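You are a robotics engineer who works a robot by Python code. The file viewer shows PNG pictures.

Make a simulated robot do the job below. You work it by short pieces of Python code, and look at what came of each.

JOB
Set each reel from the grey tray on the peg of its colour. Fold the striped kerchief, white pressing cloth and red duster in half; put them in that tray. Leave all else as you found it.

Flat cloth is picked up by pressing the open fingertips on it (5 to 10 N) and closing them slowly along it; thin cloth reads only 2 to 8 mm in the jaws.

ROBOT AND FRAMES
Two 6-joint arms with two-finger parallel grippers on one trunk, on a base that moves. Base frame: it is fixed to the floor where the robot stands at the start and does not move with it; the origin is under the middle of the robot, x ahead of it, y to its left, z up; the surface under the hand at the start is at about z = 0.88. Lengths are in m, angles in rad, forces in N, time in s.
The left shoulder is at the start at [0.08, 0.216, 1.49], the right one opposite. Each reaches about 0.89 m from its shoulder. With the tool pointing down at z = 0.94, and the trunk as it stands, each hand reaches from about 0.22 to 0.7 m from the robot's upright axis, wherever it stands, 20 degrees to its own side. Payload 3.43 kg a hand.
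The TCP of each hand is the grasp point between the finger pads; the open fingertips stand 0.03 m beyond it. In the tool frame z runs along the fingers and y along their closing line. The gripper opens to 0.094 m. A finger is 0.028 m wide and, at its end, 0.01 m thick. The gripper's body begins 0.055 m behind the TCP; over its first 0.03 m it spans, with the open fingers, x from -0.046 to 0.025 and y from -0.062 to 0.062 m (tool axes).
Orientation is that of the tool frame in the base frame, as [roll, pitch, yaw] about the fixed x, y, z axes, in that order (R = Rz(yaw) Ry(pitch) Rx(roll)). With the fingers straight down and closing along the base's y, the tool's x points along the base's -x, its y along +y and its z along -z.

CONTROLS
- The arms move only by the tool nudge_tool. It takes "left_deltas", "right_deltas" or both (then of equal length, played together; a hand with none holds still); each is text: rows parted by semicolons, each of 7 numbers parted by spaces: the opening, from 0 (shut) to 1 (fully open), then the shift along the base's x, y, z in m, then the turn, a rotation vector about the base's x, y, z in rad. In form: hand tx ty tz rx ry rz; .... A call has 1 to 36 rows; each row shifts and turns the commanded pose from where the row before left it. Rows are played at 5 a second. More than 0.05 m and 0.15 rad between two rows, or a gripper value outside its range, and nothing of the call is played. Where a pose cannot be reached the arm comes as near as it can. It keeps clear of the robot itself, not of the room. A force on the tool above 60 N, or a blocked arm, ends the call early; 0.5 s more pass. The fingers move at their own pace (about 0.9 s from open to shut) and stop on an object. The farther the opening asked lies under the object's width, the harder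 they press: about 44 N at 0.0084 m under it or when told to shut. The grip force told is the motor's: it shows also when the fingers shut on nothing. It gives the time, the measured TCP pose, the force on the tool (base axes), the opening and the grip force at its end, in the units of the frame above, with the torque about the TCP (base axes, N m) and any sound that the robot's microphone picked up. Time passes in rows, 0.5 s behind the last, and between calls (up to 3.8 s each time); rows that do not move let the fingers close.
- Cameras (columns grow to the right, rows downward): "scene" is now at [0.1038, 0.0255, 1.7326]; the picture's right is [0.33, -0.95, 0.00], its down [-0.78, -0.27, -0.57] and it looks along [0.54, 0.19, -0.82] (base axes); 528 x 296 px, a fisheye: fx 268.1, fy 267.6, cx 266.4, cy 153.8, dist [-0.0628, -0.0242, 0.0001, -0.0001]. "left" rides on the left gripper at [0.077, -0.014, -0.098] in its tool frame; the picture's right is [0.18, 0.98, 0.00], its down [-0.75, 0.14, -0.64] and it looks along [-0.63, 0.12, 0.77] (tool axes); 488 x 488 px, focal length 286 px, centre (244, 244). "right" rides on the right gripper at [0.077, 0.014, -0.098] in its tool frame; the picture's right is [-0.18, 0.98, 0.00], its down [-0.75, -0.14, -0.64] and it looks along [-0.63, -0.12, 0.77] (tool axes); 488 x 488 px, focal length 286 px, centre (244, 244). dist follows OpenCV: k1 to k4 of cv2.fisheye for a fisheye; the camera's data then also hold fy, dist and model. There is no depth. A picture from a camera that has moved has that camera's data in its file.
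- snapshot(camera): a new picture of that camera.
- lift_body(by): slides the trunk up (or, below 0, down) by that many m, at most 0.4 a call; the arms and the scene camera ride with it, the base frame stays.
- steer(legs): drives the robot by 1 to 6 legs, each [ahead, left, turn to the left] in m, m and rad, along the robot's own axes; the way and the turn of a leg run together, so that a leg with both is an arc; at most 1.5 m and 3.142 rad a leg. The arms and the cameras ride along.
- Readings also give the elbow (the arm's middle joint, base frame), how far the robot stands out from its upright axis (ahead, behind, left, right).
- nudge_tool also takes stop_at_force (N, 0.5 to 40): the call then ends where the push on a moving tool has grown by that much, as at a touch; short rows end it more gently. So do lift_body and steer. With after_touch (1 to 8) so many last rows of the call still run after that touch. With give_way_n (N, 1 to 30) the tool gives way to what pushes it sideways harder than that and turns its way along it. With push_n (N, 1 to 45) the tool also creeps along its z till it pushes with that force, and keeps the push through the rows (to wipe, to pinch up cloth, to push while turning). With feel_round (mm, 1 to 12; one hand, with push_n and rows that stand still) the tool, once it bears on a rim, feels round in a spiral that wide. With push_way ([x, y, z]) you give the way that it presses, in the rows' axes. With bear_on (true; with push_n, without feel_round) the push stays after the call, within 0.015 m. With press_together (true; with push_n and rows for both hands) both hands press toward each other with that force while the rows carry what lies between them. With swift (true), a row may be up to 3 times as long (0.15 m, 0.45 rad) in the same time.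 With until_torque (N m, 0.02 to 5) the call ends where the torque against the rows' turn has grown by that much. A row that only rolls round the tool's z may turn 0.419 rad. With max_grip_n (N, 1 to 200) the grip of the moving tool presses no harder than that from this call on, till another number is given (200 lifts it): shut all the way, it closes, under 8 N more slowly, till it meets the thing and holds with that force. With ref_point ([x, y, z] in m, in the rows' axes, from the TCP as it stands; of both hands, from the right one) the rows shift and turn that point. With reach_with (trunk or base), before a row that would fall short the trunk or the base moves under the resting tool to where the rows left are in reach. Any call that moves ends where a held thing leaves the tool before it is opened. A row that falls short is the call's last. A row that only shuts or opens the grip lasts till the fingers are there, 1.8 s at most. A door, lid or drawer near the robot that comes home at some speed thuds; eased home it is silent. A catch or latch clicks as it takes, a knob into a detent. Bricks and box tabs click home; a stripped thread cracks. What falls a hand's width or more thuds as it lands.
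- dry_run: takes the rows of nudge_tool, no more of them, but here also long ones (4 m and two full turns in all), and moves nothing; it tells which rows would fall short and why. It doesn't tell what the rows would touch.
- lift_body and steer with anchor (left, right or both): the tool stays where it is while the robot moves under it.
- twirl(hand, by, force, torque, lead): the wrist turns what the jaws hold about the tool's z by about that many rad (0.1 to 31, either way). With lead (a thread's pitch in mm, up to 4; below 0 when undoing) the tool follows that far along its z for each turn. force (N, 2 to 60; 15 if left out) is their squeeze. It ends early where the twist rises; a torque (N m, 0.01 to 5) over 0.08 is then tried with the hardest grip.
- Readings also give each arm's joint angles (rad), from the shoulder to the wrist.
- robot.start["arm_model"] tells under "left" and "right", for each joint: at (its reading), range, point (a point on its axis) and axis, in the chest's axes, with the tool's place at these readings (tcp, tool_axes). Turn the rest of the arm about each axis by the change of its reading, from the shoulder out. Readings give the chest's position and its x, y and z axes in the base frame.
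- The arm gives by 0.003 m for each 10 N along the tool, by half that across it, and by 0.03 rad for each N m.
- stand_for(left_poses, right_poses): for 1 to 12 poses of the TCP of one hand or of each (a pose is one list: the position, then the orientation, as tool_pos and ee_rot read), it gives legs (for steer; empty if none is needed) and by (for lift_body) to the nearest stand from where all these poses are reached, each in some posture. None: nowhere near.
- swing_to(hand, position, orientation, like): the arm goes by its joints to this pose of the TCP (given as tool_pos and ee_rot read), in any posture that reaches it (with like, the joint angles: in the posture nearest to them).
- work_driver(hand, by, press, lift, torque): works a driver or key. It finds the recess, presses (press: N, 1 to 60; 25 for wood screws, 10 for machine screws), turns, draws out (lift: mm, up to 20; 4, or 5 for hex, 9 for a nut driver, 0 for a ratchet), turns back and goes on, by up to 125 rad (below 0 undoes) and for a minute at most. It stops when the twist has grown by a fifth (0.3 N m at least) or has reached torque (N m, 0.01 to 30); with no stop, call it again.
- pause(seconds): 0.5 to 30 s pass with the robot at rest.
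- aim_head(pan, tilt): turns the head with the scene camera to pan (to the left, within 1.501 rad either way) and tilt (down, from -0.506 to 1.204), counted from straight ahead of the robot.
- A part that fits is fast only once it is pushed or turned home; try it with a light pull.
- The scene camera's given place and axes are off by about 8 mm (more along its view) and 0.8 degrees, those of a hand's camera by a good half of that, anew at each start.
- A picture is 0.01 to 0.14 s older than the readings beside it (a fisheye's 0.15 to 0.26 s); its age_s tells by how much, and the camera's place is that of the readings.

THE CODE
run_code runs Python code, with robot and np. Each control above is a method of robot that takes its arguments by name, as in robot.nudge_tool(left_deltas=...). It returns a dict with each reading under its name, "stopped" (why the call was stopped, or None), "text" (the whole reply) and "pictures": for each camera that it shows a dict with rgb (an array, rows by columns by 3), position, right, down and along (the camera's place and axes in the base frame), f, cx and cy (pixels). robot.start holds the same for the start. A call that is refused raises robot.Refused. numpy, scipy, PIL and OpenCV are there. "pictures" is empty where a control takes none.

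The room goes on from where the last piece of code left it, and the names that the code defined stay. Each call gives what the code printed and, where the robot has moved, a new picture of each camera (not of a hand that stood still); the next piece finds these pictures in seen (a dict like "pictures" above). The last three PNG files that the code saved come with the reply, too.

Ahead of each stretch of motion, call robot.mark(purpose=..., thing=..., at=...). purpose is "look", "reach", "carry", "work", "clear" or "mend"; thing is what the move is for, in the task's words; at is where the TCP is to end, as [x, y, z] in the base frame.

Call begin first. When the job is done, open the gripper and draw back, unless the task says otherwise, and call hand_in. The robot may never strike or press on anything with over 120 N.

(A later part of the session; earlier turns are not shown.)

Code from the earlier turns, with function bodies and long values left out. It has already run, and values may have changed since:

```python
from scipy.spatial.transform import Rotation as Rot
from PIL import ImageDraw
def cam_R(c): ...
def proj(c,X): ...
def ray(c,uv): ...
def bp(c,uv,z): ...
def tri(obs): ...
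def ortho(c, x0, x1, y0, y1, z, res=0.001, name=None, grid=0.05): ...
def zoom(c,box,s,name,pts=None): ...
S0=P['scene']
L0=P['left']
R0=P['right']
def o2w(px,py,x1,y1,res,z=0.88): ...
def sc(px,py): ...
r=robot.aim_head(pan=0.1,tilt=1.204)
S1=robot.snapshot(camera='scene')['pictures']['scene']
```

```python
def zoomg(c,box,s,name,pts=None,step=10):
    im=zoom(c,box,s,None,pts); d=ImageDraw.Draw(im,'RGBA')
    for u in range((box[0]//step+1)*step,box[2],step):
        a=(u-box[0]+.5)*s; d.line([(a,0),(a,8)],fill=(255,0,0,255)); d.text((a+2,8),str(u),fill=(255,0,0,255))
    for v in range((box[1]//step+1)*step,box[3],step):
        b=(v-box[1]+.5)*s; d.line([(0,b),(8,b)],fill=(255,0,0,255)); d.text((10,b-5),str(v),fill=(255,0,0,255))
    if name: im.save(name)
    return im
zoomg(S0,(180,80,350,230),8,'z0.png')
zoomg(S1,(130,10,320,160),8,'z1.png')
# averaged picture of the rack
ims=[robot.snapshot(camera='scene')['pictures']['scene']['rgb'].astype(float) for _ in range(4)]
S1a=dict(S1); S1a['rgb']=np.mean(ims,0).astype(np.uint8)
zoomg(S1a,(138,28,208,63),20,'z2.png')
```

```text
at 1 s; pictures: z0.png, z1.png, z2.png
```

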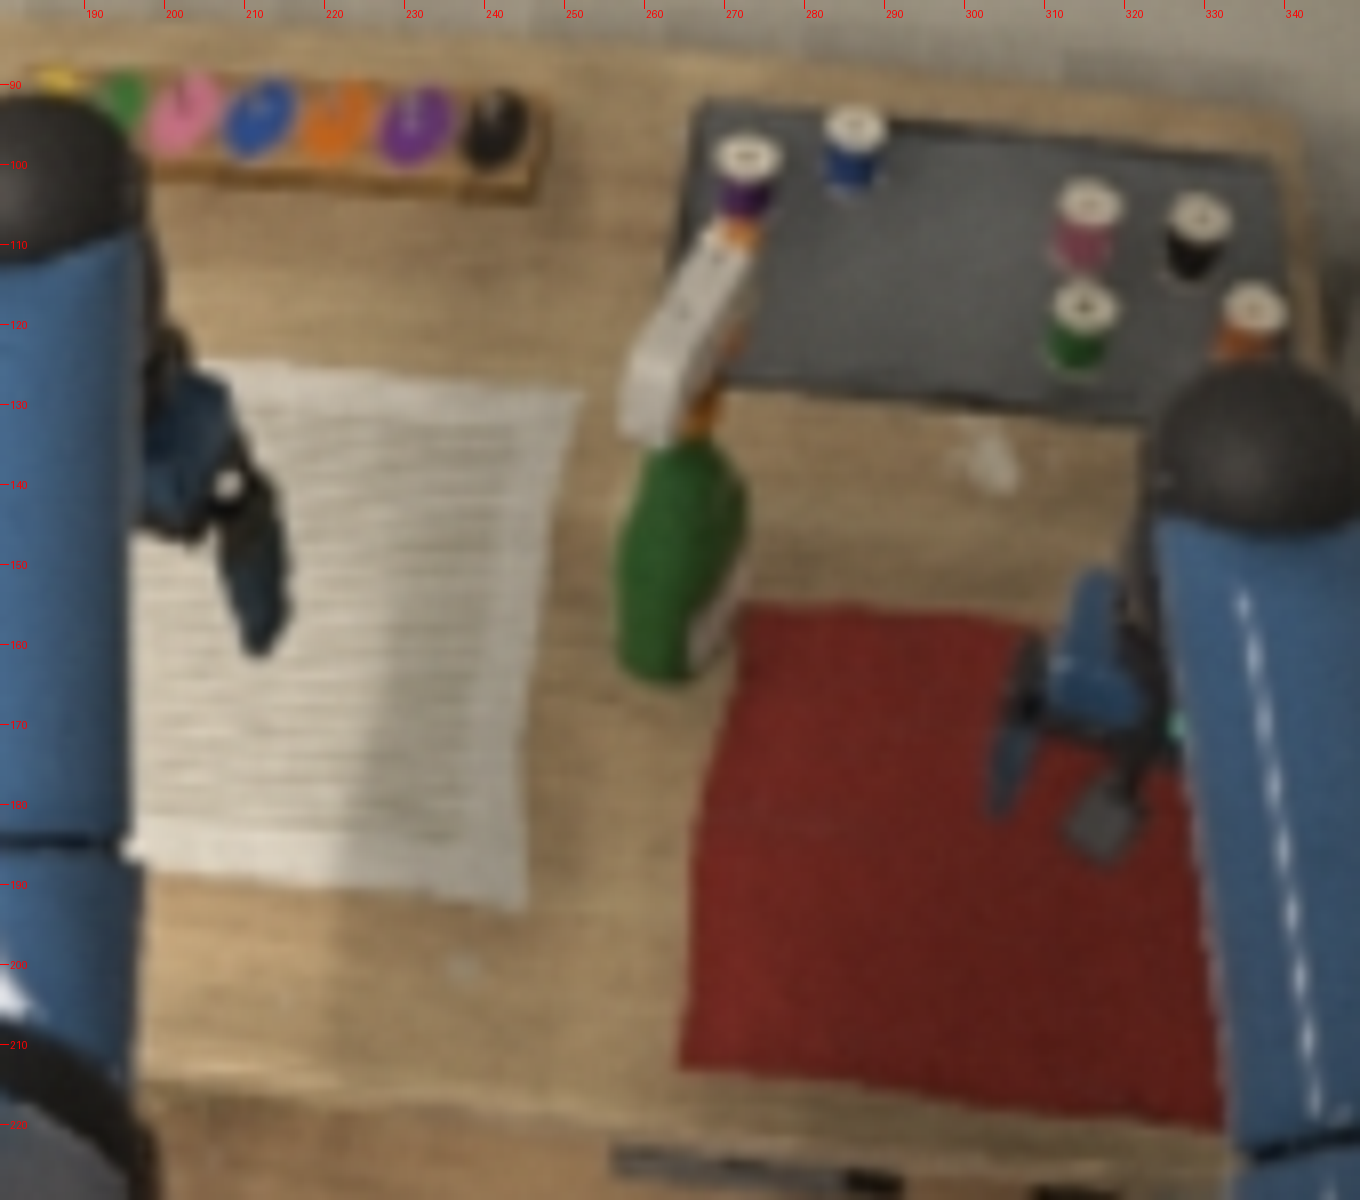

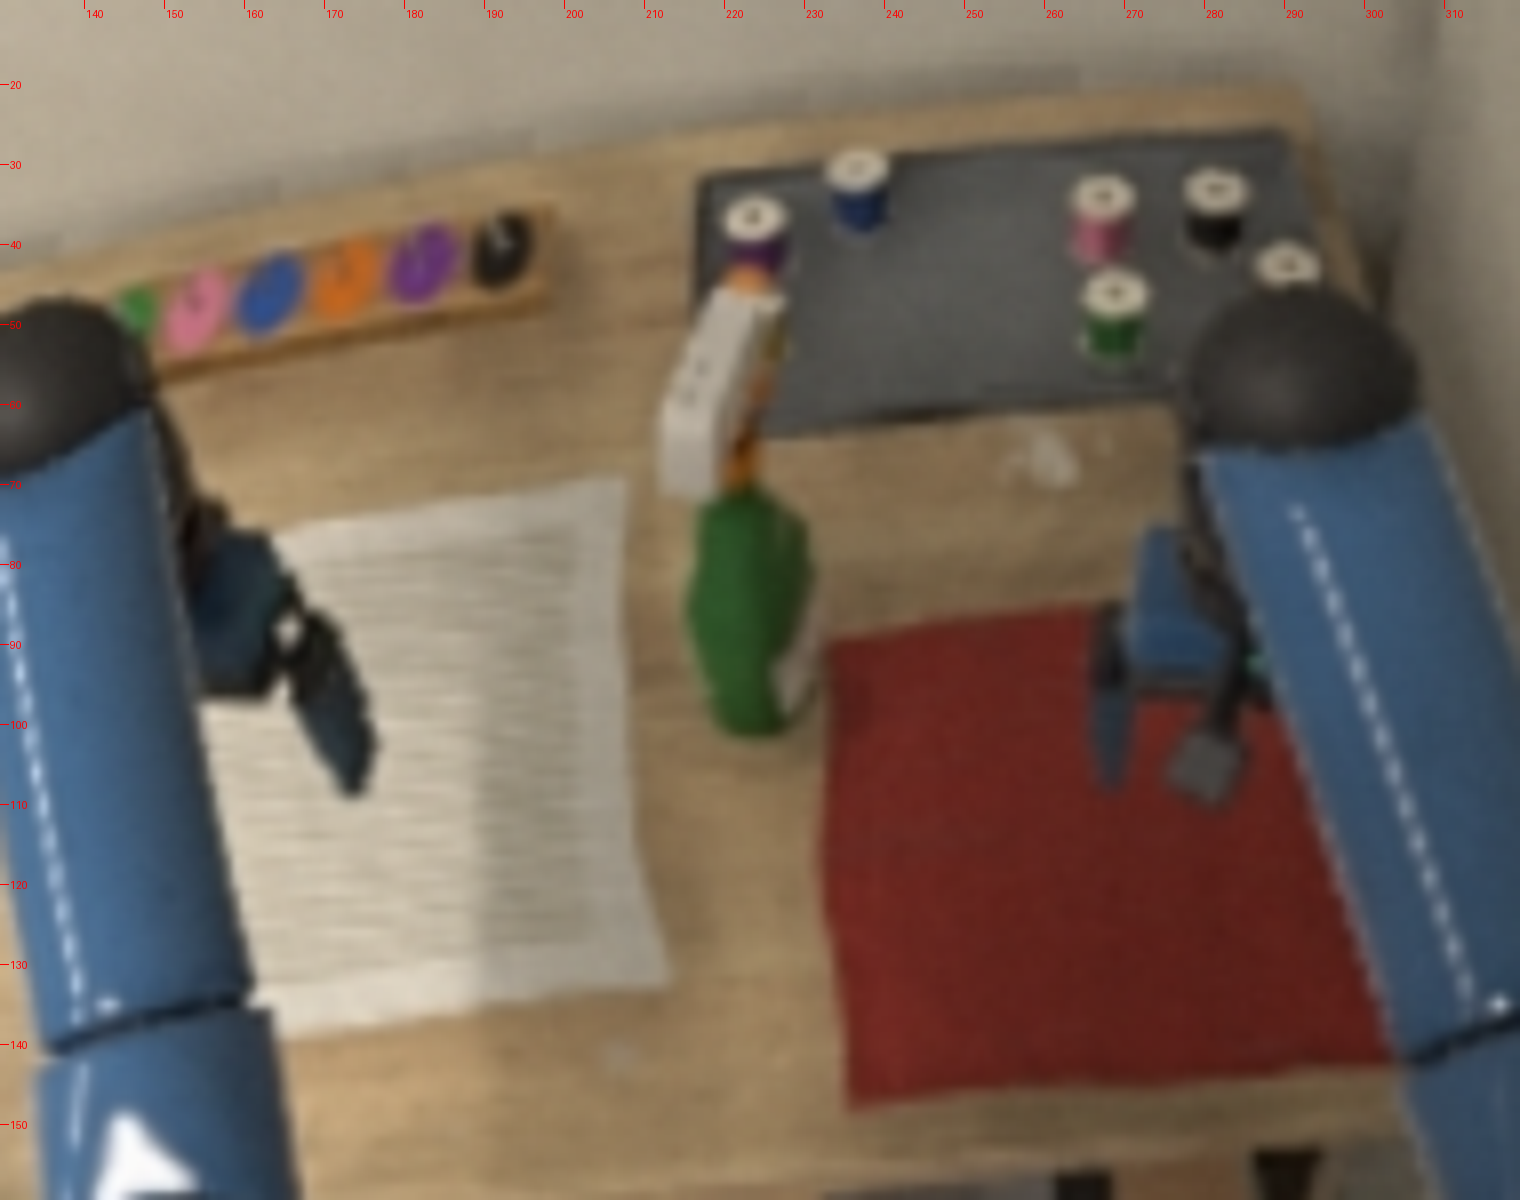

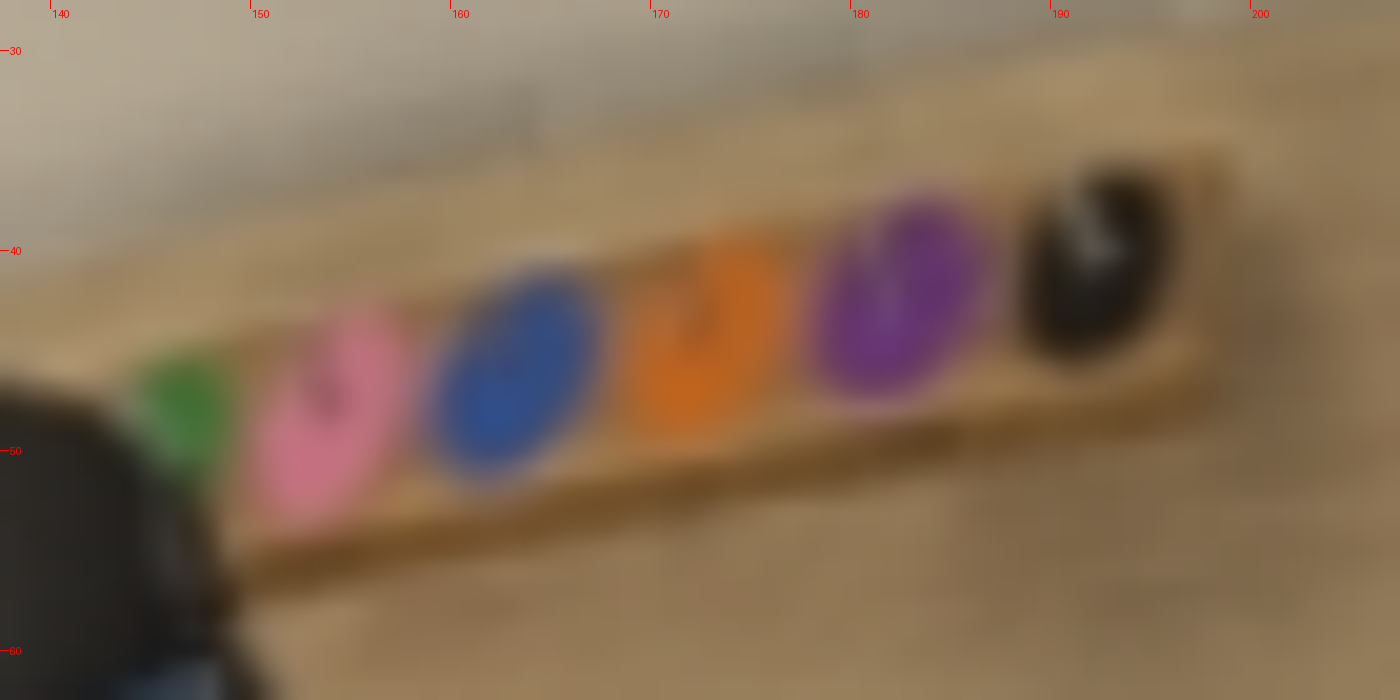

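```python
from scipy.optimize import least_squares
CAL={k:np.zeros(6) for k in ('scene','left','right')}
def corr(c,name,cal=None):
    p=(cal or CAL)[name]; R=cam_R(c); R2=R@Rot.from_rotvec(p[:3]).as_matrix()
    d=dict(c); d['position']=np.asarray(c['position'])+R@p[3:]; d['right'],d['down'],d['along']=R2[:,0],R2[:,1],R2[:,2]; return d
def toolT(r,h): return np.array(r[h+'_tool_pos']),Rot.from_euler('xyz',r[h+'_ee_rot']).as_matrix()
st=robot.start
pl,Rl=toolT(st,'left'); pr,Rr=toolT(st,'right')
OBS=[] # (camname, cam, uv, point name or fixed xyz, sigma)
def add(n,c,d,s=0.7):
    for k,uv in d.items(): OBS.append((n,c,np.array(uv,float),k,s))
FIX={'lf0':pl+Rl@[0,-0.052,0.03],'rf0':pr+Rr@[0,0.052,0.03]}
add('scene',S0,{'t_kNR':(245.4,193.3),'t_kFR':(252.5,128.6),'t_rFL':(271.8,154.9),'t_rNL':(264.5,213),'t_st':(237.4,200.4)})
add('scene',S0,{'lf0':(212.3,161.3),'rf0':(304.5,181.5)},1.2)
add('scene',S1,{'t_kNR':(213.5,132.9),'t_kFR':(207.9,69.1),'t_rFL':(232.8,89.9),'t_rNL':(235.5,148.4),'t_st':(206.8,141.4)})
add('scene',S1,{'lf0':(173.6,108.8),'rf0':(268.5,108)},1.2)
add('left',L0,{'t_kNR':(26.5,59.5),'t_kFR':(148,307),'t_st':(43,10)},2)
add('right',R0,{'t_rFL':proj(R0,o2w(140,282,.9,.3,.0008))[0]},3)
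ZT=0.88
def BA(verbose=True):
    global CAL,PTS,ZT
    names=sorted({o[3] for o in OBS if o[3] not in FIX})
    X0=[]
    for n in names:
        ob=[o for o in OBS if o[3]==n]
        X0.append(PTS[n] if 'PTS' in globals() and n in PTS else bp(corr(ob[0][1],ob[0][0]),ob[0][2],0.88 if n.startswith('t_') else 0.92))
    cams=list(CAL)
    x0=np.concatenate([np.concatenate([CAL[k] for k in cams]),[ZT],np.ravel(X0)])
    def f(x):
        cal={k:x[6*i:6*i+6] for i,k in enumerate(cams)}; zt=x[18]; X=dict(zip(names,x[19:].reshape(-1,3))); X.update(FIX)
        res=[]; cache={}
        for n,c,uv,k,s in OBS:
            if id(c) not in cache: cache[id(c)]=corr(c,n,cal)
            res+=list((proj(cache[id(c)],X[k])[0]-uv)/s)
        for k in cams:
            sc_=1 if k=='scene' else 0.55
            res+=list(cal[k][:3]/(0.010*sc_))+list(cal[k][3:]/(np.array([.005,.005,.009])*sc_))
        res.append((zt-ZPRI[0])/ZPRI[1])
        for n in names:
            res.append((X[n][2]-zt)/0.002 if n.startswith('t_') else (X[n][2]-0.92)/1.0)
        for g in EXTRA: res+=list(g(X,zt,cal))
        return np.array(res)
    s=least_squares(f,x0,loss='soft_l1',f_scale=2.0,x_scale=0.01)
    x=s.x; CAL={k:x[6*i:6*i+6] for i,k in enumerate(cams)}; ZT=x[18]; PTS=dict(zip(names,x[19:].reshape(-1,3)))
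    if verbose:
        for k in CAL: print(k,np.round(np.degrees(CAL[k][:3]),2),np.round(CAL[k][3:]*1000,1))
        print('ZT',ZT,'cost',s.cost)
        for o,rr in zip(OBS,s.fun[:2*len(OBS)].reshape(-1,2)):
            if np.hypot(*rr)>2.2: print('  res',o[0],o[3],np.round(rr*o[4],1))
ZPRI=(0.88,0.005); EXTRA=[]
BA()
print(PTS)
A=0.235
def uvz(p): p=np.asarray(p); return np.array([p[0]*np.cos(A)+p[1]*np.sin(A),-p[0]*np.sin(A)+p[1]*np.cos(A),p[2]])
def xyz(q): q=np.asarray(q); return np.array([q[0]*np.cos(A)-q[1]*np.sin(A),q[0]*np.sin(A)+q[1]*np.cos(A),q[2]])
def orthoU(c,u0,u1,v0,v1,z,res=0.001,name=None,grid=0.05):
    d=dict(c); Rz=Rot.from_euler('z',-A).as_matrix()
    for k in ('position','right','down','along'): d[k]=Rz@np.asarray(c[k])
    return ortho(d,u0,u1,v0,v1,z,res,name,grid)
orthoU(corr(S0,'scene'),0.35,1.2,-0.45,1.2,ZT,0.001,'o0.png',0.1)
orthoU(corr(S1a,'scene'),0.35,1.2,-0.45,1.2,ZT,0.001,'o1.png',0.1)
```

```text
scene [ 0.67  0.7  -0.26] [ 2.8 -6.7 -7.6]
left [0.05 0.23 0.08] [ 3.3 -1.1  2.9]
right [-0.21 -0.03  0.16] [-0.2  3.7  1.4]
ZT 0.8860478083353744 cost 10.717619249902274
{'t_kFR': array([0.78429339, 0.3052859 , 0.88635808]), 't_kNR': array([0.49144238, 0.22120058, 0.88703313]), 't_rFL': array([0.68166881, 0.1850533 , 0.8859934 ]), 't_rNL': array([0.4419423 , 0.13395012, 0.88602826]), 't_st': array([0.45770987, 0.23993124, 0.88568218])}
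at 1 s; pictures: o0.png, o1.png
```

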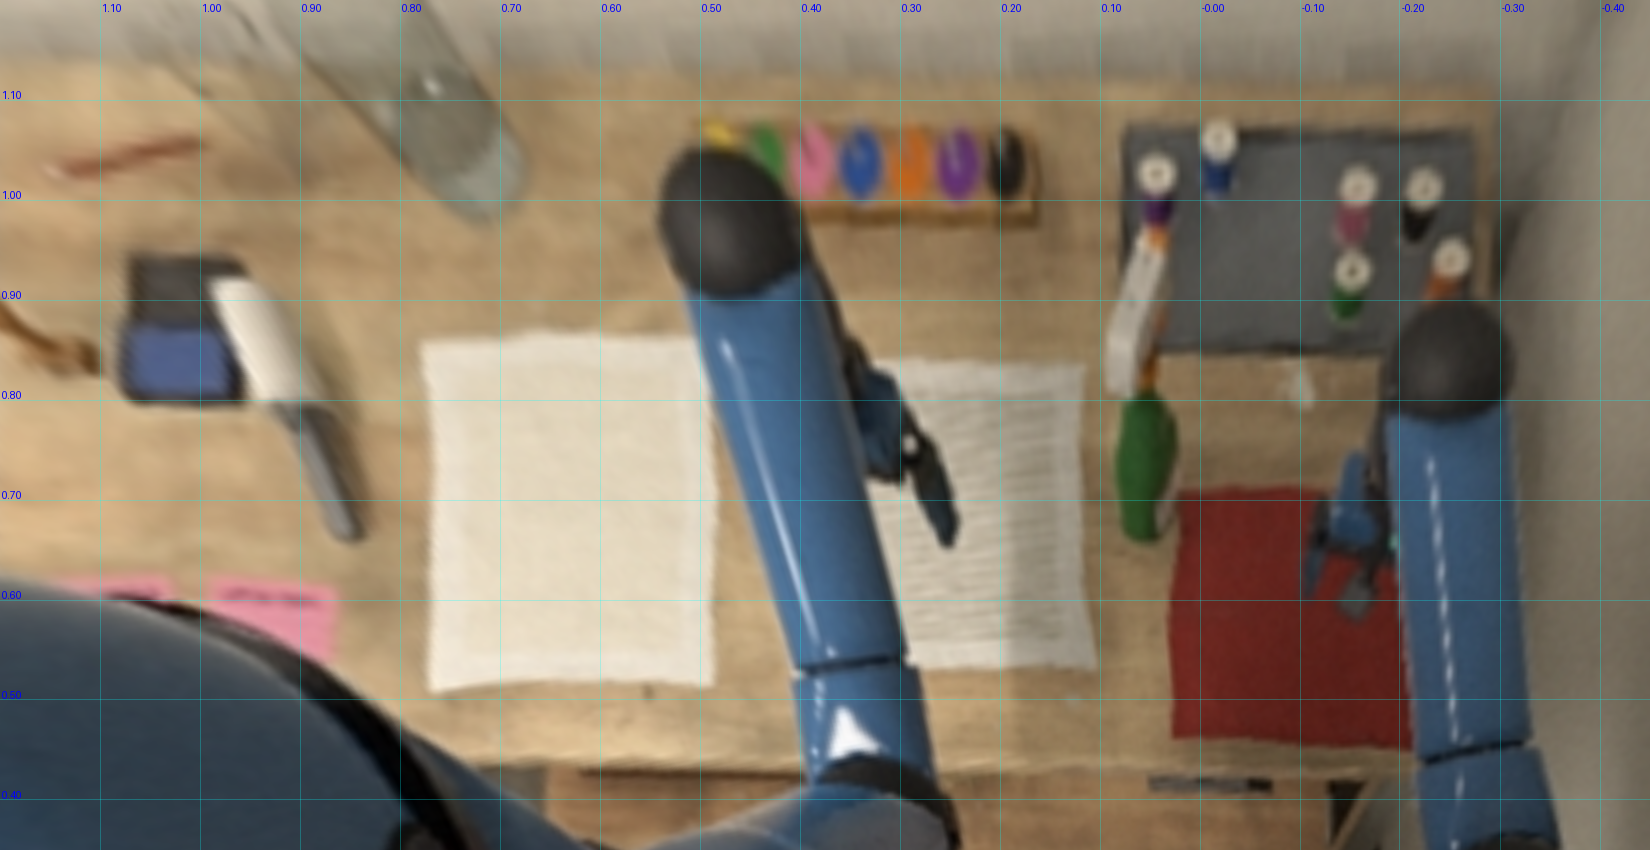

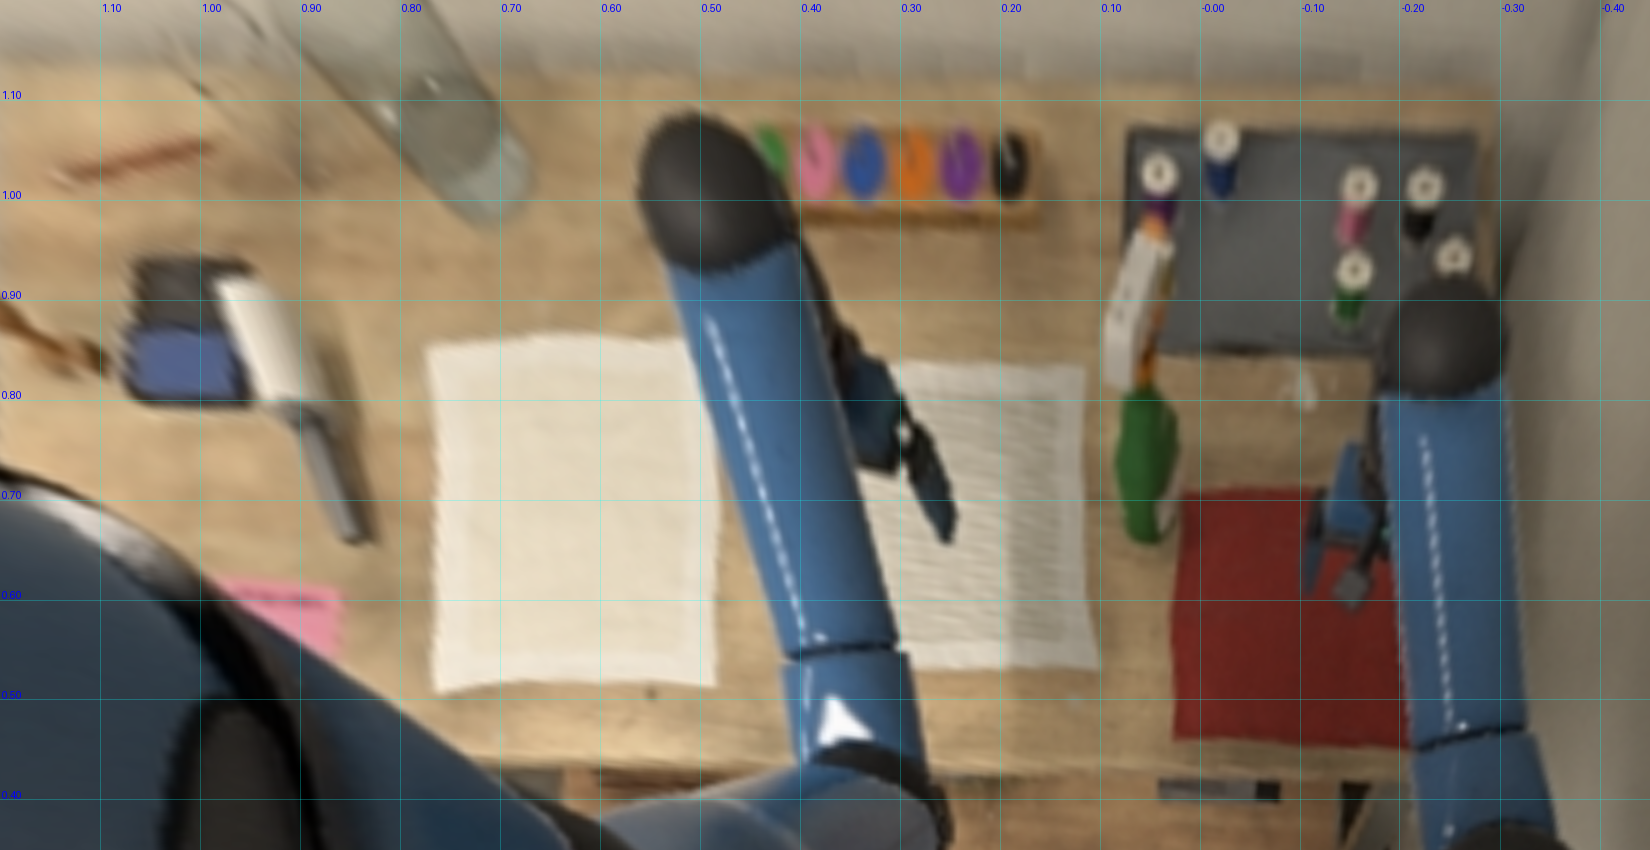

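```python
A=0.22
c0=corr(S0,'scene'); c1=corr(S1,'scene')
print('leg',uvz(bp(c0,(303,264),0)),uvz(bp(c1,(289,194),0)))
for z in (0.1,0.2,0.3): print(z,'shelf',np.round(uvz(bp(c0,(300,253.5),z)),3),np.round(uvz(bp(c0,(200,241),z)),3),'base',[np.round(bp(c0,uv,z)[:2],3) for uv in [(222,287),(232,286),(245,285),(270,290),(284,295)]])
print('wall',[np.round(uvz(bp(c0,uv,0)),3) for uv in [(321,294),(323,250)]],[np.round(uvz(bp(c1,uv,0)),3) for uv in [(311.5,226),(304,172)]])
reelpx={'purple':(272.8,99),'blue':(286.3,95.3),'pink':(315.6,104.8),'black':(329.4,106.8),'green':(315,117.8),'orange':(336,118)}
REEL={k:uvz(bp(c0,v,0.93)) for k,v in reelpx.items()}; REEL['yellow']=np.array([0.89,0.03,0.93])
pegpx={'black':(241.5,95.5),'purple':(231.5,95),'orange':(221.8,94.8),'blue':(212,94.3),'pink':(202.7,93.8),'green':(193.8,93.3),'yellow':(185,93)}
PEG={k:uvz(bp(c0,v,0.90)) for k,v in pegpx.items()}
print({k:np.round(v,3) for k,v in REEL.items()}); print({k:np.round(v,3) for k,v in PEG.items()})
print('bottle',uvz(bp(c0,(262.5,164.5),ZT)))
AM=robot.start['arm_model']
def fk(h,q):
    m=AM[h]; T=np.eye(4); pts=[]
    for i in range(7):
        p=np.array(m['point'][i]); pts.append(T[:3,:3]@p+T[:3,3])
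        if i==2: continue
        a=np.array(m['axis'][i]); a=a/np.linalg.norm(a); Rm=Rot.from_rotvec(a*(q[i]-m['at'][i])).as_matrix()
        D=np.eye(4); D[:3,:3]=Rm; D[:3,3]=p-Rm@p; T=T@D
    return T[:3,:3]@np.array(m['tcp'])+T[:3,3],T[:3,:3]@np.array(m['tool_axes']).T,np.array(pts)
for h in ('left','right'):
    p,Rm,pts=fk(h,[0,0,0,0,0,0,0]); print(h,np.round(p,4),np.round(Rm,2),np.round(pts,4))
```

```text
leg [ 0.48007997 -0.22359643  0.        ] [ 0.47788104 -0.23697339  0.        ]
0.1 shelf [ 0.528 -0.187  0.1  ] [0.529 0.455 0.1  ] base [array([0.185, 0.313]), array([0.215, 0.258]), array([0.25 , 0.187]), array([0.27 , 0.035]), array([ 0.264, -0.056])]
0.2 shelf [ 0.502 -0.175  0.2  ] [0.503 0.427 0.2  ] base [array([0.18 , 0.295]), array([0.208, 0.244]), array([0.241, 0.177]), array([0.26 , 0.034]), array([ 0.255, -0.051])]
0.3 shelf [ 0.477 -0.164  0.3  ] [0.478 0.4   0.3  ] base [array([0.175, 0.277]), array([0.201, 0.23 ]), array([0.232, 0.167]), array([0.25 , 0.033]), array([ 0.245, -0.046])]
wall [array([ 0.273, -0.359,  0.   ]), array([ 0.588, -0.354,  0.   ])] [array([ 0.243, -0.354,  0.   ]), array([ 0.618, -0.362,  0.   ])]
{'purple': array([0.979, 0.057, 0.93 ]), 'blue': array([ 1.012e+00, -1.000e-03,  9.300e-01]), 'pink': array([ 0.97 , -0.134,  0.93 ]), 'black': array([ 0.967, -0.197,  0.93 ]), 'green': array([ 0.889, -0.131,  0.93 ]), 'orange': array([ 0.902, -0.223,  0.93 ]), 'yellow': array([0.89, 0.03, 0.93])}
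{'black': array([1.019, 0.206, 0.9  ]), 'purple': array([1.018, 0.254, 0.9  ]), 'orange': array([1.015, 0.3  , 0.9  ]), 'blue': array([1.015, 0.349, 0.9  ]), 'pink': array([1.016, 0.396, 0.9  ]), 'green': array([1.017, 0.443, 0.9  ]), 'yellow': array([1.017, 0.49 , 0.9  ])}
bottle [0.65961477 0.06438987 0.88604781]
left [ 0.0798  0.2156 -0.8847] [[-1. -0.  0.]
 [-0.  1.  0.]
 [-0.  0. -1.]] [[ 7.960e-02  2.155e-01  1.021e-01]
 [ 7.960e-02  2.155e-01  2.000e-04]
 [ 7.960e-02  2.155e-01 -1.085e-01]
 [ 1.167e-01  2.155e-01 -3.622e-01]
 [ 7.970e-02  2.156e-01 -4.638e-01]
 [ 7.980e-02  2.156e-01 -6.797e-01]
 [ 7.980e-02  2.156e-01 -7.497e-01]]
right [ 0.0798 -0.2156 -0.8848] [[-1. -0.  0.]
 [-0.  1.  0.]
 [-0.  0. -1.]] [[ 7.960e-02 -2.158e-01  1.021e-01]
 [ 7.960e-02 -2.158e-01  2.000e-04]
 [ 7.970e-02 -2.157e-01 -1.085e-01]
 [ 1.167e-01 -2.157e-01 -3.622e-01]
 [ 7.970e-02 -2.157e-01 -4.638e-01]
 [ 7.970e-02 -2.157e-01 -6.798e-01]
 [ 7.970e-02 -2.157e-01 -7.498e-01]]
at 1 s; pictures: none, as the robot has not moved
```

```python
L1=np.hypot(0.037,0.3622); L2=np.hypot(0.037,0.3176); a1=np.arctan2(0.037,0.3622); a2=np.arctan2(0.037,0.3176)
Rz_=lambda a: np.array([[np.cos(a),-np.sin(a),0],[np.sin(a),np.cos(a),0],[0,0,1]])
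Ry_=lambda a: np.array([[np.cos(a),0,np.sin(a)],[0,1,0],[-np.sin(a),0,np.cos(a)]])
T0=np.diag([-1.,1,-1])
def ik(h,p,Rm,stand):
    # p,Rm in table frame; stand=(u,v,heading,z). returns q, shoulder, elbow, wrist (table frame), reach
    Rb=Rz_(stand[2]); sg=1 if h=='left' else -1
    sh=np.array([stand[0],stand[1],stand[3]])+Rb@np.array([0.0796,0.2157*sg,0])
    w=p-0.205*Rm[:,2]; d=Rb.T@(w-sh); az=np.arctan2(d[1],d[0]); r=np.hypot(d[0],d[1]); D=np.hypot(r,d[2])
    c=np.clip((D*D-L1*L1-L2*L2)/(2*L1*L2),-1,1); e=np.arccos(c)
    ph=np.arctan2(r,-d[2])-np.arctan2(L2*np.sin(e),L1+L2*np.cos(e))
    q2=ph-a1; q4=e+a1+a2
    el=sh+Rb@Rz_(az)@np.array([L1*np.sin(ph),0,-L1*np.cos(ph)])
    M=(Rb@Rz_(az)@Ry_(-(q2+q4))).T@Rm@T0.T   # = Rz(q5) Ry(-q6) Rz(q7)
    q6=-np.arccos(np.clip(M[2,2],-1,1)); q5=np.arctan2(M[1,2],M[0,2]); q7=np.arctan2(M[2,1],-M[2,0])
    return np.array([az*sg,q2,0,q4,q5,q6,q7]),sh,el,w,D
def RT(az,tilt,roll=0.):
    # fingers lean by tilt towards azimuth az (table frame); roll=0: camera on near/lower side; roll=pi: camera on top
    return Rz_(az)@Ry_(-tilt)@Rz_(roll)@T0
# test
for h in ('left','right'):
    p,Rm=toolT(st,h); print(ik(h,uvz(p),Rz_(-A)@Rm,(0,0,-A,1.49))[0],st[h+'_joint angles'])
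q=[0.3,0.8,0,1.0,0.5,-0.9,1.2]
for h in ('left','right'):
    p,Rm,_=fk(h,q); print(np.round(ik(h,p,Rm,(0,0,0,0))[0],3))
BOX=[np.array([0.635,0.035,0.88]),np.array([0.765,0.10,1.115])]
def segbox(a,b,box=None):
    box=box or BOX; t=np.linspace(0,1,25)[:,None]; Q=a+(b-a)*t
    return np.linalg.norm(np.maximum(np.maximum(box[0]-Q,Q-box[1]),0),axis=1).min()
def clear(h,p,Rm,stand):
    q,sh,el,w,D=ik(h,p,Rm,stand)
    cam=p+Rm@np.array([0.077,0.014 if h=='right' else -0.014,-0.098])
    cb=min(segbox(sh,el)-0.055,segbox(el,w)-0.042,segbox(w,p-0.09*Rm[:,2])-0.045,segbox(p+Rm@[-0.01,-0.04,-0.075],p+Rm@[-0.01,0.04,-0.075])-0.04,segbox(cam,cam)-0.025)
    return cb,D,q
import itertools
def best(h,p,stand,azs,tilts):
    out=[]
    for az in azs:
        for t in tilts:
            cb,D,q=clear(h,p,RT(np.radians(az),np.radians(t),np.pi),stand)
            if D<0.672: out.append((round(cb,3),az,t,round(D,3)))
    return max(out) if out else None
for sv,hd,sz in [(0.3,0,1.3),(0.4,0,1.3),(0.5,0,1.3),(0.4,0,1.22),(0.5,0,1.22),(0.05,0,1.3),(0.45,0.5,1.3),(0.35,0.5,1.3)]:
    stand=(0.195 if hd==0 else 0.15,sv,hd,sz); print(stand)
    for t in (30,40):
        print('  t',t,{k[:3]:best('right',np.array([v[0],v[1],0.935]),stand,range(-60,61,15),[t]) for k,v in REEL.items()})
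        print('     peg',{k[:3]:best('right',np.array([v[0],v[1],0.96]),stand,range(-60,61,15),[t]) for k,v in PEG.items()})
```

```text
, np.float64(0.589))}
     peg {'bla': (np.float64(0.081), -30, 40, np.float64(0.662)), 'pur': (np.float64(0.105), -30, 40, np.float64(0.669)), 'ora': (np.float64(0.114), -15, 40, np.float64(0.658)), 'blu': (np.float64(0.138), -15, 40, np.float64(0.67)), 'pin': (np.float64(0.145), 0, 40, np.float64(0.671)), 'gre': None, 'yel': None}
(0.195, 0.5, 0, 1.3)
  t 30 {'pur': (np.float64(0.0), -30, 30, np.float64(0.668)), 'blu': None, 'pin': None, 'bla': None, 'gre': (np.float64(-0.035), -45, 30, np.float64(0.668)), 'ora': None, 'yel': (np.float64(-0.003), -60, 30, np.float64(0.617))}
     peg {'bla': (np.float64(0.105), -15, 30, np.float64(0.668)), 'pur': (np.float64(0.132), -15, 30, np.float64(0.665)), 'ora': (np.float64(0.155), -15, 30, np.float64(0.663)), 'blu': (np.float64(0.18), -15, 30, np.float64(0.668)), 'pin': (np.float64(0.191), 0, 30, np.float64(0.669)), 'gre': None, 'yel': None}
  t 40 {'pur': (np.float64(0.033), -45, 40, np.float64(0.66)), 'blu': None, 'pin': None, 'bla': None, 'gre': (np.float64(0.004), 0, 40, np.float64(0.67)), 'ora': None, 'yel': (np.float64(0.016), -60, 40, np.float64(0.604))}
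     peg {'bla': (np.float64(0.13), -30, 40, np.float64(0.656)), 'pur': (np.float64(0.153), -30, 40, np.float64(0.656)), 'ora': (np.float64(0.175), -30, 40, np.float64(0.658)), 'blu': (np.float64(0.199), -30, 40, np.float64(0.666)), 'pin': (np.float64(0.208), -15, 40, np.float64(0.657)), 'gre': (np.float64(0.231), -15, 40, np.float64(0.67)), 'yel': (np.float64(0.237), 0, 40, np.float64(0.67))}
(0.195, 0.4, 0, 1.22)
  t 30 {'pur': (np.float64(0.013), -60, 30, np.float64(0.663)), 'blu': (np.float64(-0.042), 0, 30, np.float64(0.67)), 'pin': (np.float64(-0.031), -30, 30, np.float64(0.671)), 'bla': None, 'gre': (np.float64(0.041), 30, 30, np.float64(0.65)), 'ora': (np.float64(0.046), -15, 30, np.float64(0.66)), 'yel': (np.float64(-0.015), -60, 30, np.float64(0.578))}
     peg {'bla': (np.float64(0.069), -30, 30, np.float64(0.665)), 'pur': (np.float64(0.093), -30, 30, np.float64(0.671)), 'ora': (np.float64(0.106), -15, 30, np.float64(0.663)), 'blu': (np.float64(0.117), 0, 30, np.float64(0.664)), 'pin': None, 'gre': None, 'yel': None}
  t 40 {'pur': (np.float64(0.032), -60, 40, np.float64(0.652)), 'blu': (np.float64(-0.028), -45, 40, np.float64(0.664)), 'pin': (np.float64(0.006), 0, 40, np.float64(0.66)), 'bla': (np.float64(-0.0), -30, 40, np.float64(0.671)), 'gre': (np.float64(0.057), 30, 40, np.float64(0.642)), 'ora': (np.float64(0.069), 0, 40, np.float64(0.654)), 'yel': (np.float64(0.007), -60, 40, np.float64(0.566))}
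     peg {'bla': (np.float64(0.091), -45, 40, np.float64(0.669)), 'pur': (np.float64(0.103), -30, 40, np.float64(0.652)), 'ora': (np.float64(0.126), -30, 40, np.float64(0.661)), 'blu': (np.float64(0.136), -15, 40, np.float64(0.653)), 'pin': (np.float64(0.157), -15, 40, np.float64(0.67)), 'gre': (np.float64(0.163), 0, 40, np.float64(0.671)), 'yel': None}
(0.195, 0.5, 0, 1.22)
  t 30 {'pur': (np.float64(0.02), -45, 30, np.float64(0.66)), 'blu': None, 'pin': None, 'bla': None, 'gre': (np.float64(-0.009), 0, 30, np.float64(0.668)), 'ora': None, 'yel': (np.float64(-0.003), -60, 30, np.float64(0.598))}
     peg {'bla': (np.float64(0.117), -30, 30, np.float64(0.661)), 'pur': (np.float64(0.141), -30, 30, np.float64(0.66)), 'ora': (np.float64(0.165), -30, 30, np.float64(0.661)), 'blu': (np.float64(0.19), -30, 30, np.float64(0.667)), 'pin': (np.float64(0.201), -15, 30, np.float64(0.662)), 'gre': (np.float64(0.211), 0, 30, np.float64(0.664)), 'yel': None}
  t 40 {'pur': (np.float64(0.054), -60, 40, np.float64(0.661)), 'blu': None, 'pin': None, 'bla': None, 'gre': (np.float64(0.004), 0, 40, np.float64(0.649)), 'ora': None, 'yel': (np.float64(0.015), -60, 40, np.float64(0.581))}
     peg {'bla': (np.float64(0.139), -45, 40, np.float64(0.659)), 'pur': (np.float64(0.163), -45, 40, np.float64(0.661)), 'ora': (np.float64(0.187), -45, 40, np.float64(0.665)), 'blu': (np.float64(0.199), -30, 40, np.float64(0.648)), 'pin': (np.float64(0.221), -30, 40, np.float64(0.66)), 'gre': (np.float64(0.229), -15, 40, np.float64(0.653)), 'yel': (np.float64(0.248), -15, 40, np.float64(0.668))}
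(0.195, 0.05, 0, 1.3)
  t 30 {'pur': (np.float64(0.02), 30, 30, np.float64(0.666)), 'blu': None, 'pin': (np.float64(0.173), 45, 30, np.float64(0.651)), 'bla': (np.float64(0.203), 45, 30, np.float64(0.656)), 'gre': (np.float64(0.157), 60, 30, np.float64(0.596)), 'ora': (np.float64(0.229), 60, 30, np.float64(0.623)), 'yel': (np.float64(0.032), 60, 30, np.float64(0.604))}
     peg {'bla': None, 'pur': None, 'ora': None, 'blu': None, 'pin': None, 'gre': None, 'yel': None}
  t 40 {'pur': (np.float64(0.053), 45, 40, np.float64(0.659)), 'blu': (np.float64(0.08), 30, 40, np.float64(0.665)), 'pin': (np.float64(0.191), 60, 40, np.float64(0.668)), 'bla': (np.float64(0.215), 45, 40, np.float64(0.646)), 'gre': (np.float64(0.163), 60, 40, np.float64(0.592)), 'ora': (np.float64(0.243), 60, 40, np.float64(0.623)), 'yel': (np.float64(0.031), 60, 40, np.float64(0.593))}
     peg {'bla': None, 'pur': None, 'ora': None, 'blu': None, 'pin': None, 'gre': None, 'yel': None}
(0.15, 0.45, 0.5, 1.3)
  t 30 {'pur': (np.float64(0.042), -60, 30, np.float64(0.652)), 'blu': None, 'pin': None, 'bla': None, 'gre': (np.float64(-0.023), 0, 30, np.float64(0.659)), 'ora': None, 'yel': (np.float64(0.0), -60, 30, np.float64(0.577))}
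     peg {'bla': (np.float64(0.143), -60, 30, np.float64(0.665)), 'pur': (np.float64(0.167), -60, 30, np.float64(0.665)), 'ora': (np.float64(0.189), -60, 30, np.float64(0.667)), 'blu': (np.float64(0.202), -45, 30, np.float64(0.652)), 'pin': (np.float64(0.224), -45, 30, np.float64(0.663)), 'gre': (np.float64(0.234), -30, 30, np.float64(0.656)), 'yel': (np.float64(0.256), -30, 30, np.float64(0.672))}
  t 40 {'pur': (np.float64(0.059), -60, 40, np.float64(0.639)), 'blu': (np.float64(0.001), -45, 40, np.float64(0.664)), 'pin': None, 'bla': None, 'gre': (np.float64(0.004), 15, 40, np.float64(0.671)), 'ora': None, 'yel': (np.float64(0.018), -60, 40, np.float64(0.564))}
     peg {'bla': (np.float64(0.154), -60, 40, np.float64(0.656)), 'pur': (np.float64(0.177), -60, 40, np.float64(0.659)), 'ora': (np.float64(0.199), -60, 40, np.float64(0.663)), 'blu': (np.float64(0.211), -45, 40, np.float64(0.642)), 'pin': (np.float64(0.231), -45, 40, np.float64(0.655)), 'gre': (np.float64(0.253), -45, 40, np.float64(0.671)), 'yel': (np.float64(0.258), -30, 40, np.float64(0.66))}
(0.15, 0.35, 0.5, 1.3)
  t 30 {'pur': (np.float64(0.018), -60, 30, np.float64(0.635)), 'blu': (np.float64(-0.034), -45, 30, np.float64(0.657)), 'pin': (np.float64(-0.017), 0, 30, np.float64(0.665)), 'bla': None, 'gre': (np.float64(0.024), 30, 30, np.float64(0.638)), 'ora': (np.float64(0.033), 0, 30, np.float64(0.663)), 'yel': (np.float64(-0.012), -60, 30, np.float64(0.554))}
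     peg {'bla': (np.float64(0.097), -60, 30, np.float64(0.672)), 'pur': (np.float64(0.106), -45, 30, np.float64(0.656)), 'ora': (np.float64(0.129), -45, 30, np.float64(0.664)), 'blu': (np.float64(0.14), -30, 30, np.float64(0.657)), 'pin': (np.float64(0.15), -15, 30, np.float64(0.655)), 'gre': (np.float64(0.16), 0, 30, np.float64(0.66)), 'yel': (np.float64(0.172), 15, 30, np.float64(0.671))}
  t 40 {'pur': (np.float64(0.036), -60, 40, np.float64(0.626)), 'blu': (np.float64(-0.004), -60, 40, np.float64(0.663)), 'pin': (np.float64(0.002), 15, 40, np.float64(0.669)), 'bla': (np.float64(0.003), -15, 40, np.float64(0.664)), 'gre': (np.float64(0.04), 30, 40, np.float64(0.635)), 'ora': (np.float64(0.049), 0, 40, np.float64(0.649)), 'yel': (np.float64(0.008), -60, 40, np.float64(0.545))}
     peg {'bla': (np.float64(0.104), -60, 40, np.float64(0.667)), 'pur': (np.float64(0.116), -45, 40, np.float64(0.646)), 'ora': (np.float64(0.136), -45, 40, np.float64(0.656)), 'blu': (np.float64(0.162), -45, 40, np.float64(0.672)), 'pin': (np.float64(0.168), -30, 40, np.float64(0.662)), 'gre': (np.float64(0.174), -15, 40, np.float64(0.657)), 'yel': (np.float64(0.18), 0, 40, np.float64(0.659))}
at 1 s; pictures: none, as the robot has not moved
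```

```python
np.set_printoptions(precision=3,suppress=True,linewidth=160,legacy='1.25')
def best(h,p,stand,azs,t,Dm=0.668):
    out=[]
    for az in azs:
        Rm=RT(np.radians(az),np.radians(t))
        cb,D,q=clear(h,p-0.012*Rm[:,2],Rm,stand)
        if D<Dm: out.append((int(cb*1000),az))
    return max(out) if out else None
def stand_sh(shv,hd,z,front=0.455):
    sup=max(x*np.cos(hd)+y*np.sin(abs(hd)) for x,y in [(0.26,0.06),(0.241,0.177),(0.208,0.244),(0.18,0.295)])
    return (front-sup,shv-0.0796*np.sin(hd)+0.2157*np.cos(hd),hd,z)
for hd in (0.3,0.5):
  for sz in (1.3,1.36):
    for shv in (0.0,0.05,0.1,0.3,0.38):
        stand=stand_sh(shv,hd,sz); t=35
        print(np.array(stand),shv,{k[:3]:best('right',np.array([v[0],v[1],0.922]),stand,range(-70,71,10),t) for k,v in REEL.items()})
        print('                 peg',{k[:3]:best('right',np.array([v[0],v[1],0.94]),stand,range(-40,41,10),t) for k,v in PEG.items()})
```

```text
[0.172 0.183 0.3   1.3  ] 0.0 {'pur': (14, 60), 'blu': (29, 50), 'pin': (96, 50), 'bla': (119, 40), 'gre': (118, 40), 'ora': (146, 60), 'yel': (39, 70)}
                 peg {'bla': (-16, -20), 'pur': (-11, 0), 'ora': (-11, 20), 'blu': None, 'pin': None, 'gre': None, 'yel': None}
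[0.172 0.233 0.3   1.3  ] 0.05 {'pur': (-8, 60), 'blu': (5, 50), 'pin': (68, 40), 'bla': (90, 30), 'gre': (95, 40), 'ora': (122, 50), 'yel': (23, 70)}
                 peg {'bla': (9, -30), 'pur': (23, -20), 'ora': (38, -10), 'blu': (29, 20), 'pin': None, 'gre': None, 'yel': None}
[0.172 0.283 0.3   1.3  ] 0.1 {'pur': (-8, -60), 'blu': (-17, 30), 'pin': (41, 30), 'bla': (62, 20), 'gre': (74, 40), 'ora': (95, 30), 'yel': (3, 70)}
                 peg {'bla': (40, -40), 'pur': (55, -30), 'ora': (69, -20), 'blu': (83, -10), 'pin': (74, 20), 'gre': None, 'yel': None}
[0.172 0.483 0.3   1.3  ] 0.3 {'pur': (64, -70), 'blu': None, 'pin': None, 'bla': None, 'gre': (-11, 0), 'ora': None, 'yel': (25, -70)}
                 peg {'bla': (140, -40), 'pur': (163, -40), 'ora': (185, -40), 'blu': (207, -40), 'pin': (228, -40), 'gre': (241, -30), 'yel': (252, -20)}
[0.172 0.563 0.3   1.3  ] 0.38 {'pur': (55, -50), 'blu': None, 'pin': None, 'bla': None, 'gre': None, 'ora': None, 'yel': (33, -70)}
                 peg {'bla': (166, -40), 'pur': (203, -40), 'ora': (227, -40), 'blu': (250, -40), 'pin': (272, -40), 'gre': (292, -40), 'yel': (312, -40)}
[0.172 0.183 0.3   1.36 ] 0.0 {'pur': (17, 60), 'blu': (30, 40), 'pin': (93, 40), 'bla': (116, 30), 'gre': (119, 40), 'ora': (147, 50), 'yel': (39, 70)}
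                 peg {'bla': (-5, 0), 'pur': None, 'ora': None, 'blu': None, 'pin': None, 'gre': None, 'yel': None}
[0.172 0.233 0.3   1.36 ] 0.05 {'pur': (2, 60), 'blu': (5, 30), 'pin': (65, 30), 'bla': (88, 20), 'gre': (98, 40), 'ora': (123, 40), 'yel': (23, 70)}
                 peg {'bla': (19, -20), 'pur': (18, 0), 'ora': (23, 20), 'blu': None, 'pin': None, 'gre': None, 'yel': None}
[0.172 0.283 0.3   1.36 ] 0.1 {'pur': (-2, -60), 'blu': (-2, 30), 'pin': (41, 20), 'bla': (51, 0), 'gre': (76, 40), 'ora': (92, 20), 'yel': (3, 70)}
                 peg {'bla': (44, -30), 'pur': (56, -20), 'ora': (69, -10), 'blu': (61, 20), 'pin': None, 'gre': None, 'yel': None}
[0.172 0.483 0.3   1.36 ] 0.3 {'pur': (41, -50), 'blu': None, 'pin': None, 'bla': None, 'gre': (-18, -10), 'ora': None, 'yel': (25, -70)}
                 peg {'bla': (142, -40), 'pur': (165, -40), 'ora': (187, -40), 'blu': (213, -40), 'pin': (226, -30), 'gre': (238, -20), 'yel': (251, -10)}
[0.172 0.563 0.3   1.36 ] 0.38 {'pur': None, 'blu': None, 'pin': None, 'bla': None, 'gre': None, 'ora': None, 'yel': (33, -70)}
                 peg {'bla': (166, -40), 'pur': (203, -40), 'ora': (228, -40), 'blu': (251, -40), 'pin': (274, -40), 'gre': (287, -30), 'yel': (311, -30)}
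[0.155 0.151 0.5   1.3  ] 0.0 {'pur': (13, 50), 'blu': (32, 60), 'pin': (96, 60), 'bla': (119, 50), 'gre': (113, 40), 'ora': (142, 70), 'yel': (39, 70)}
                 peg {'bla': (-14, -30), 'pur': (-10, -10), 'ora': (1, 0), 'blu': None, 'pin': None, 'gre': None, 'yel': None}
[0.155 0.201 0.5   1.3  ] 0.05 {'pur': (-9, 50), 'blu': (2, 50), 'pin': (68, 50), 'bla': (92, 40), 'gre': (90, 40), 'ora': (116, 50), 'yel': (21, 70)}
                 peg {'bla': (14, -40), 'pur': (29, -30), 'ora': (43, -20), 'blu': (46, 0), 'pin': None, 'gre': None, 'yel': None}
[0.155 0.251 0.5   1.3  ] 0.1 {'pur': (-10, -60), 'blu': (-20, 30), 'pin': (41, 40), 'bla': (57, 20), 'gre': (69, 40), 'ora': (92, 40), 'yel': (1, 70)}
                 peg {'bla': (36, -40), 'pur': (59, -40), 'ora': (73, -30), 'blu': (88, -20), 'pin': (90, 0), 'gre': None, 'yel': None}
[0.155 0.451 0.5   1.3  ] 0.3 {'pur': (65, -70), 'blu': (-8, -40), 'pin': None, 'bla': None, 'gre': (-6, 10), 'ora': None, 'yel': (26, -70)}
                 peg {'bla': (140, -40), 'pur': (162, -40), 'ora': (184, -40), 'blu': (205, -40), 'pin': (224, -40), 'gre': (244, -40), 'yel': (255, -30)}
[0.155 0.531 0.5   1.3  ] 0.38 {'pur': (70, -60), 'blu': None, 'pin': None, 'bla': None, 'gre': (-42, -30), 'ora': None, 'yel': (33, -70)}
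                 peg {'bla': (166, -40), 'pur': (203, -40), 'ora': (226, -40), 'blu': (249, -40), 'pin': (270, -40), 'gre': (289, -40), 'yel': (307, -40)}
[0.155 0.151 0.5   1.36 ] 0.0 {'pur': (17, 70), 'blu': (33, 50), 'pin': (96, 50), 'bla': (121, 40), 'gre': (116, 40), 'ora': (148, 60), 'yel': (39, 70)}
                 peg {'bla': (-9, -10), 'pur': (1, 0), 'ora': None, 'blu': None, 'pin': None, 'gre': None, 'yel': None}
[0.155 0.201 0.5   1.36 ] 0.05 {'pur': (-8, 60), 'blu': (2, 40), 'pin': (67, 40), 'bla': (93, 30), 'gre': (93, 40), 'ora': (115, 40), 'yel': (21, 70)}
                 peg {'bla': (21, -30), 'pur': (17, -10), 'ora': (31, 0), 'blu': None, 'pin': None, 'gre': None, 'yel': None}
[0.155 0.251 0.5   1.36 ] 0.1 {'pur': (-4, -70), 'blu': (-17, 30), 'pin': (41, 30), 'bla': (53, 10), 'gre': (71, 40), 'ora': (91, 30), 'yel': (0, 70)}
                 peg {'bla': (32, -30), 'pur': (61, -30), 'ora': (73, -20), 'blu': (74, 0), 'pin': None, 'gre': None, 'yel': None}
[0.155 0.451 0.5   1.36 ] 0.3 {'pur': (55, -60), 'blu': None, 'pin': None, 'bla': None, 'gre': (-9, 0), 'ora': None, 'yel': (26, -70)}
                 peg {'bla': (141, -40), 'pur': (163, -40), 'ora': (184, -40), 'blu': (207, -40), 'pin': (232, -40), 'gre': (244, -30), 'yel': (257, -20)}
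[0.155 0.531 0.5   1.36 ] 0.38 {'pur': (56, -50), 'blu': None, 'pin': None, 'bla': None, 'gre': None, 'ora': None, 'yel': (33, -70)}
                 peg {'bla': (166, -40), 'pur': (203, -40), 'ora': (227, -40), 'blu': (249, -40), 'pin': (271, -40), 'gre': (293, -40), 'yel': (305, -30)}
at 1 s; pictures: none, as the robot has not moved
```

```python
ST={'r':r}
def upd(r,show=True):
    ST['r']=r
    if show:
        b=r['robot x, y, heading']; s='t=%.1f stop=%s base(u,v,hd)=%s z=%.3f'%(r['time_s'],r['stopped'],np.r_[uvz([b[0],b[1],0])[:2],b[2]-A],r['chest position'][2])
        for h in ('left','right'):
            s+='\n  %s uvz=%s F=%s open=%.4f grip=%.1f q=%s'%(h,np.round(uvz(r[h+'_tool_pos']),4).tolist(),np.round(uvz(r[h+'_force']),1),r[h+'_opening'],r[h+'_grip_force'],np.array(r[h+'_joint angles']))
        print(s)
        known=('time_s','left_','right_','trunk','robot x','stands','chest','head')
        for l in r['text'].split('\n'):
            if l and not l.startswith(known): print('  >>',l)
    return r
def stand_now():
    r=ST['r']; b=r['robot x, y, heading']; q=uvz([b[0],b[1],0]); return (q[0],q[1],b[2]-A,r['chest position'][2])
def leg_to(u,v,hd):
    s=stand_now(); d=(Rz_(-s[2])@np.array([u-s[0],v-s[1],0]))[:2]; th=hd-s[2]
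    if abs(th)<1e-3: return [float(d[0]),float(d[1]),0.0]
    V=np.array([[np.sin(th),-(1-np.cos(th))],[1-np.cos(th),np.sin(th)]])/th; a=np.linalg.solve(V,d)
    return [float(a[0]),float(a[1]),float(th)]
def pose(h):
    p,Rm=toolT(ST['r'],h); return uvz(p),Rz_(-A)@Rm
p,Rm=pose('right'); s0=stand_now(); s1=(0.15,0.135,0.5,1.49)
for f in np.linspace(0,1,6):
    s=tuple(np.array(s0)*(1-f)+np.array(s1)*f); q,sh,el,w,D=ik('right',p,Rm,s); print(q,el,D)
print(leg_to(*s1[:3]))
```

```text
[-0.396  0.48   0.     1.311  0.002 -1.792 -0.396] [ 0.227 -0.192  1.186] 0.5845697691852418
[-0.202  0.287  0.     1.607  0.002 -1.895 -0.346] [ 0.229 -0.176  1.153] 0.5261487982859584
[ 0.02   0.115  0.     1.84   0.002 -1.955 -0.268] [ 0.232 -0.152  1.134] 0.4720793574454092
[ 0.285 -0.042  0.     2.023  0.002 -1.981 -0.146] [ 0.234 -0.115  1.127] 0.42518286555658097
[ 0.612 -0.176  0.     2.155  0.002 -1.979  0.036] [ 0.243 -0.06   1.127] 0.3889639092856481
[ 1.009 -0.266  0.     2.233  0.002 -1.966  0.289] [0.271 0.013 1.131] 0.3671376467546255
[0.17202141070945598, 0.11463309048189521, 0.72]
at 1 s; pictures: none, as the robot has not moved
```

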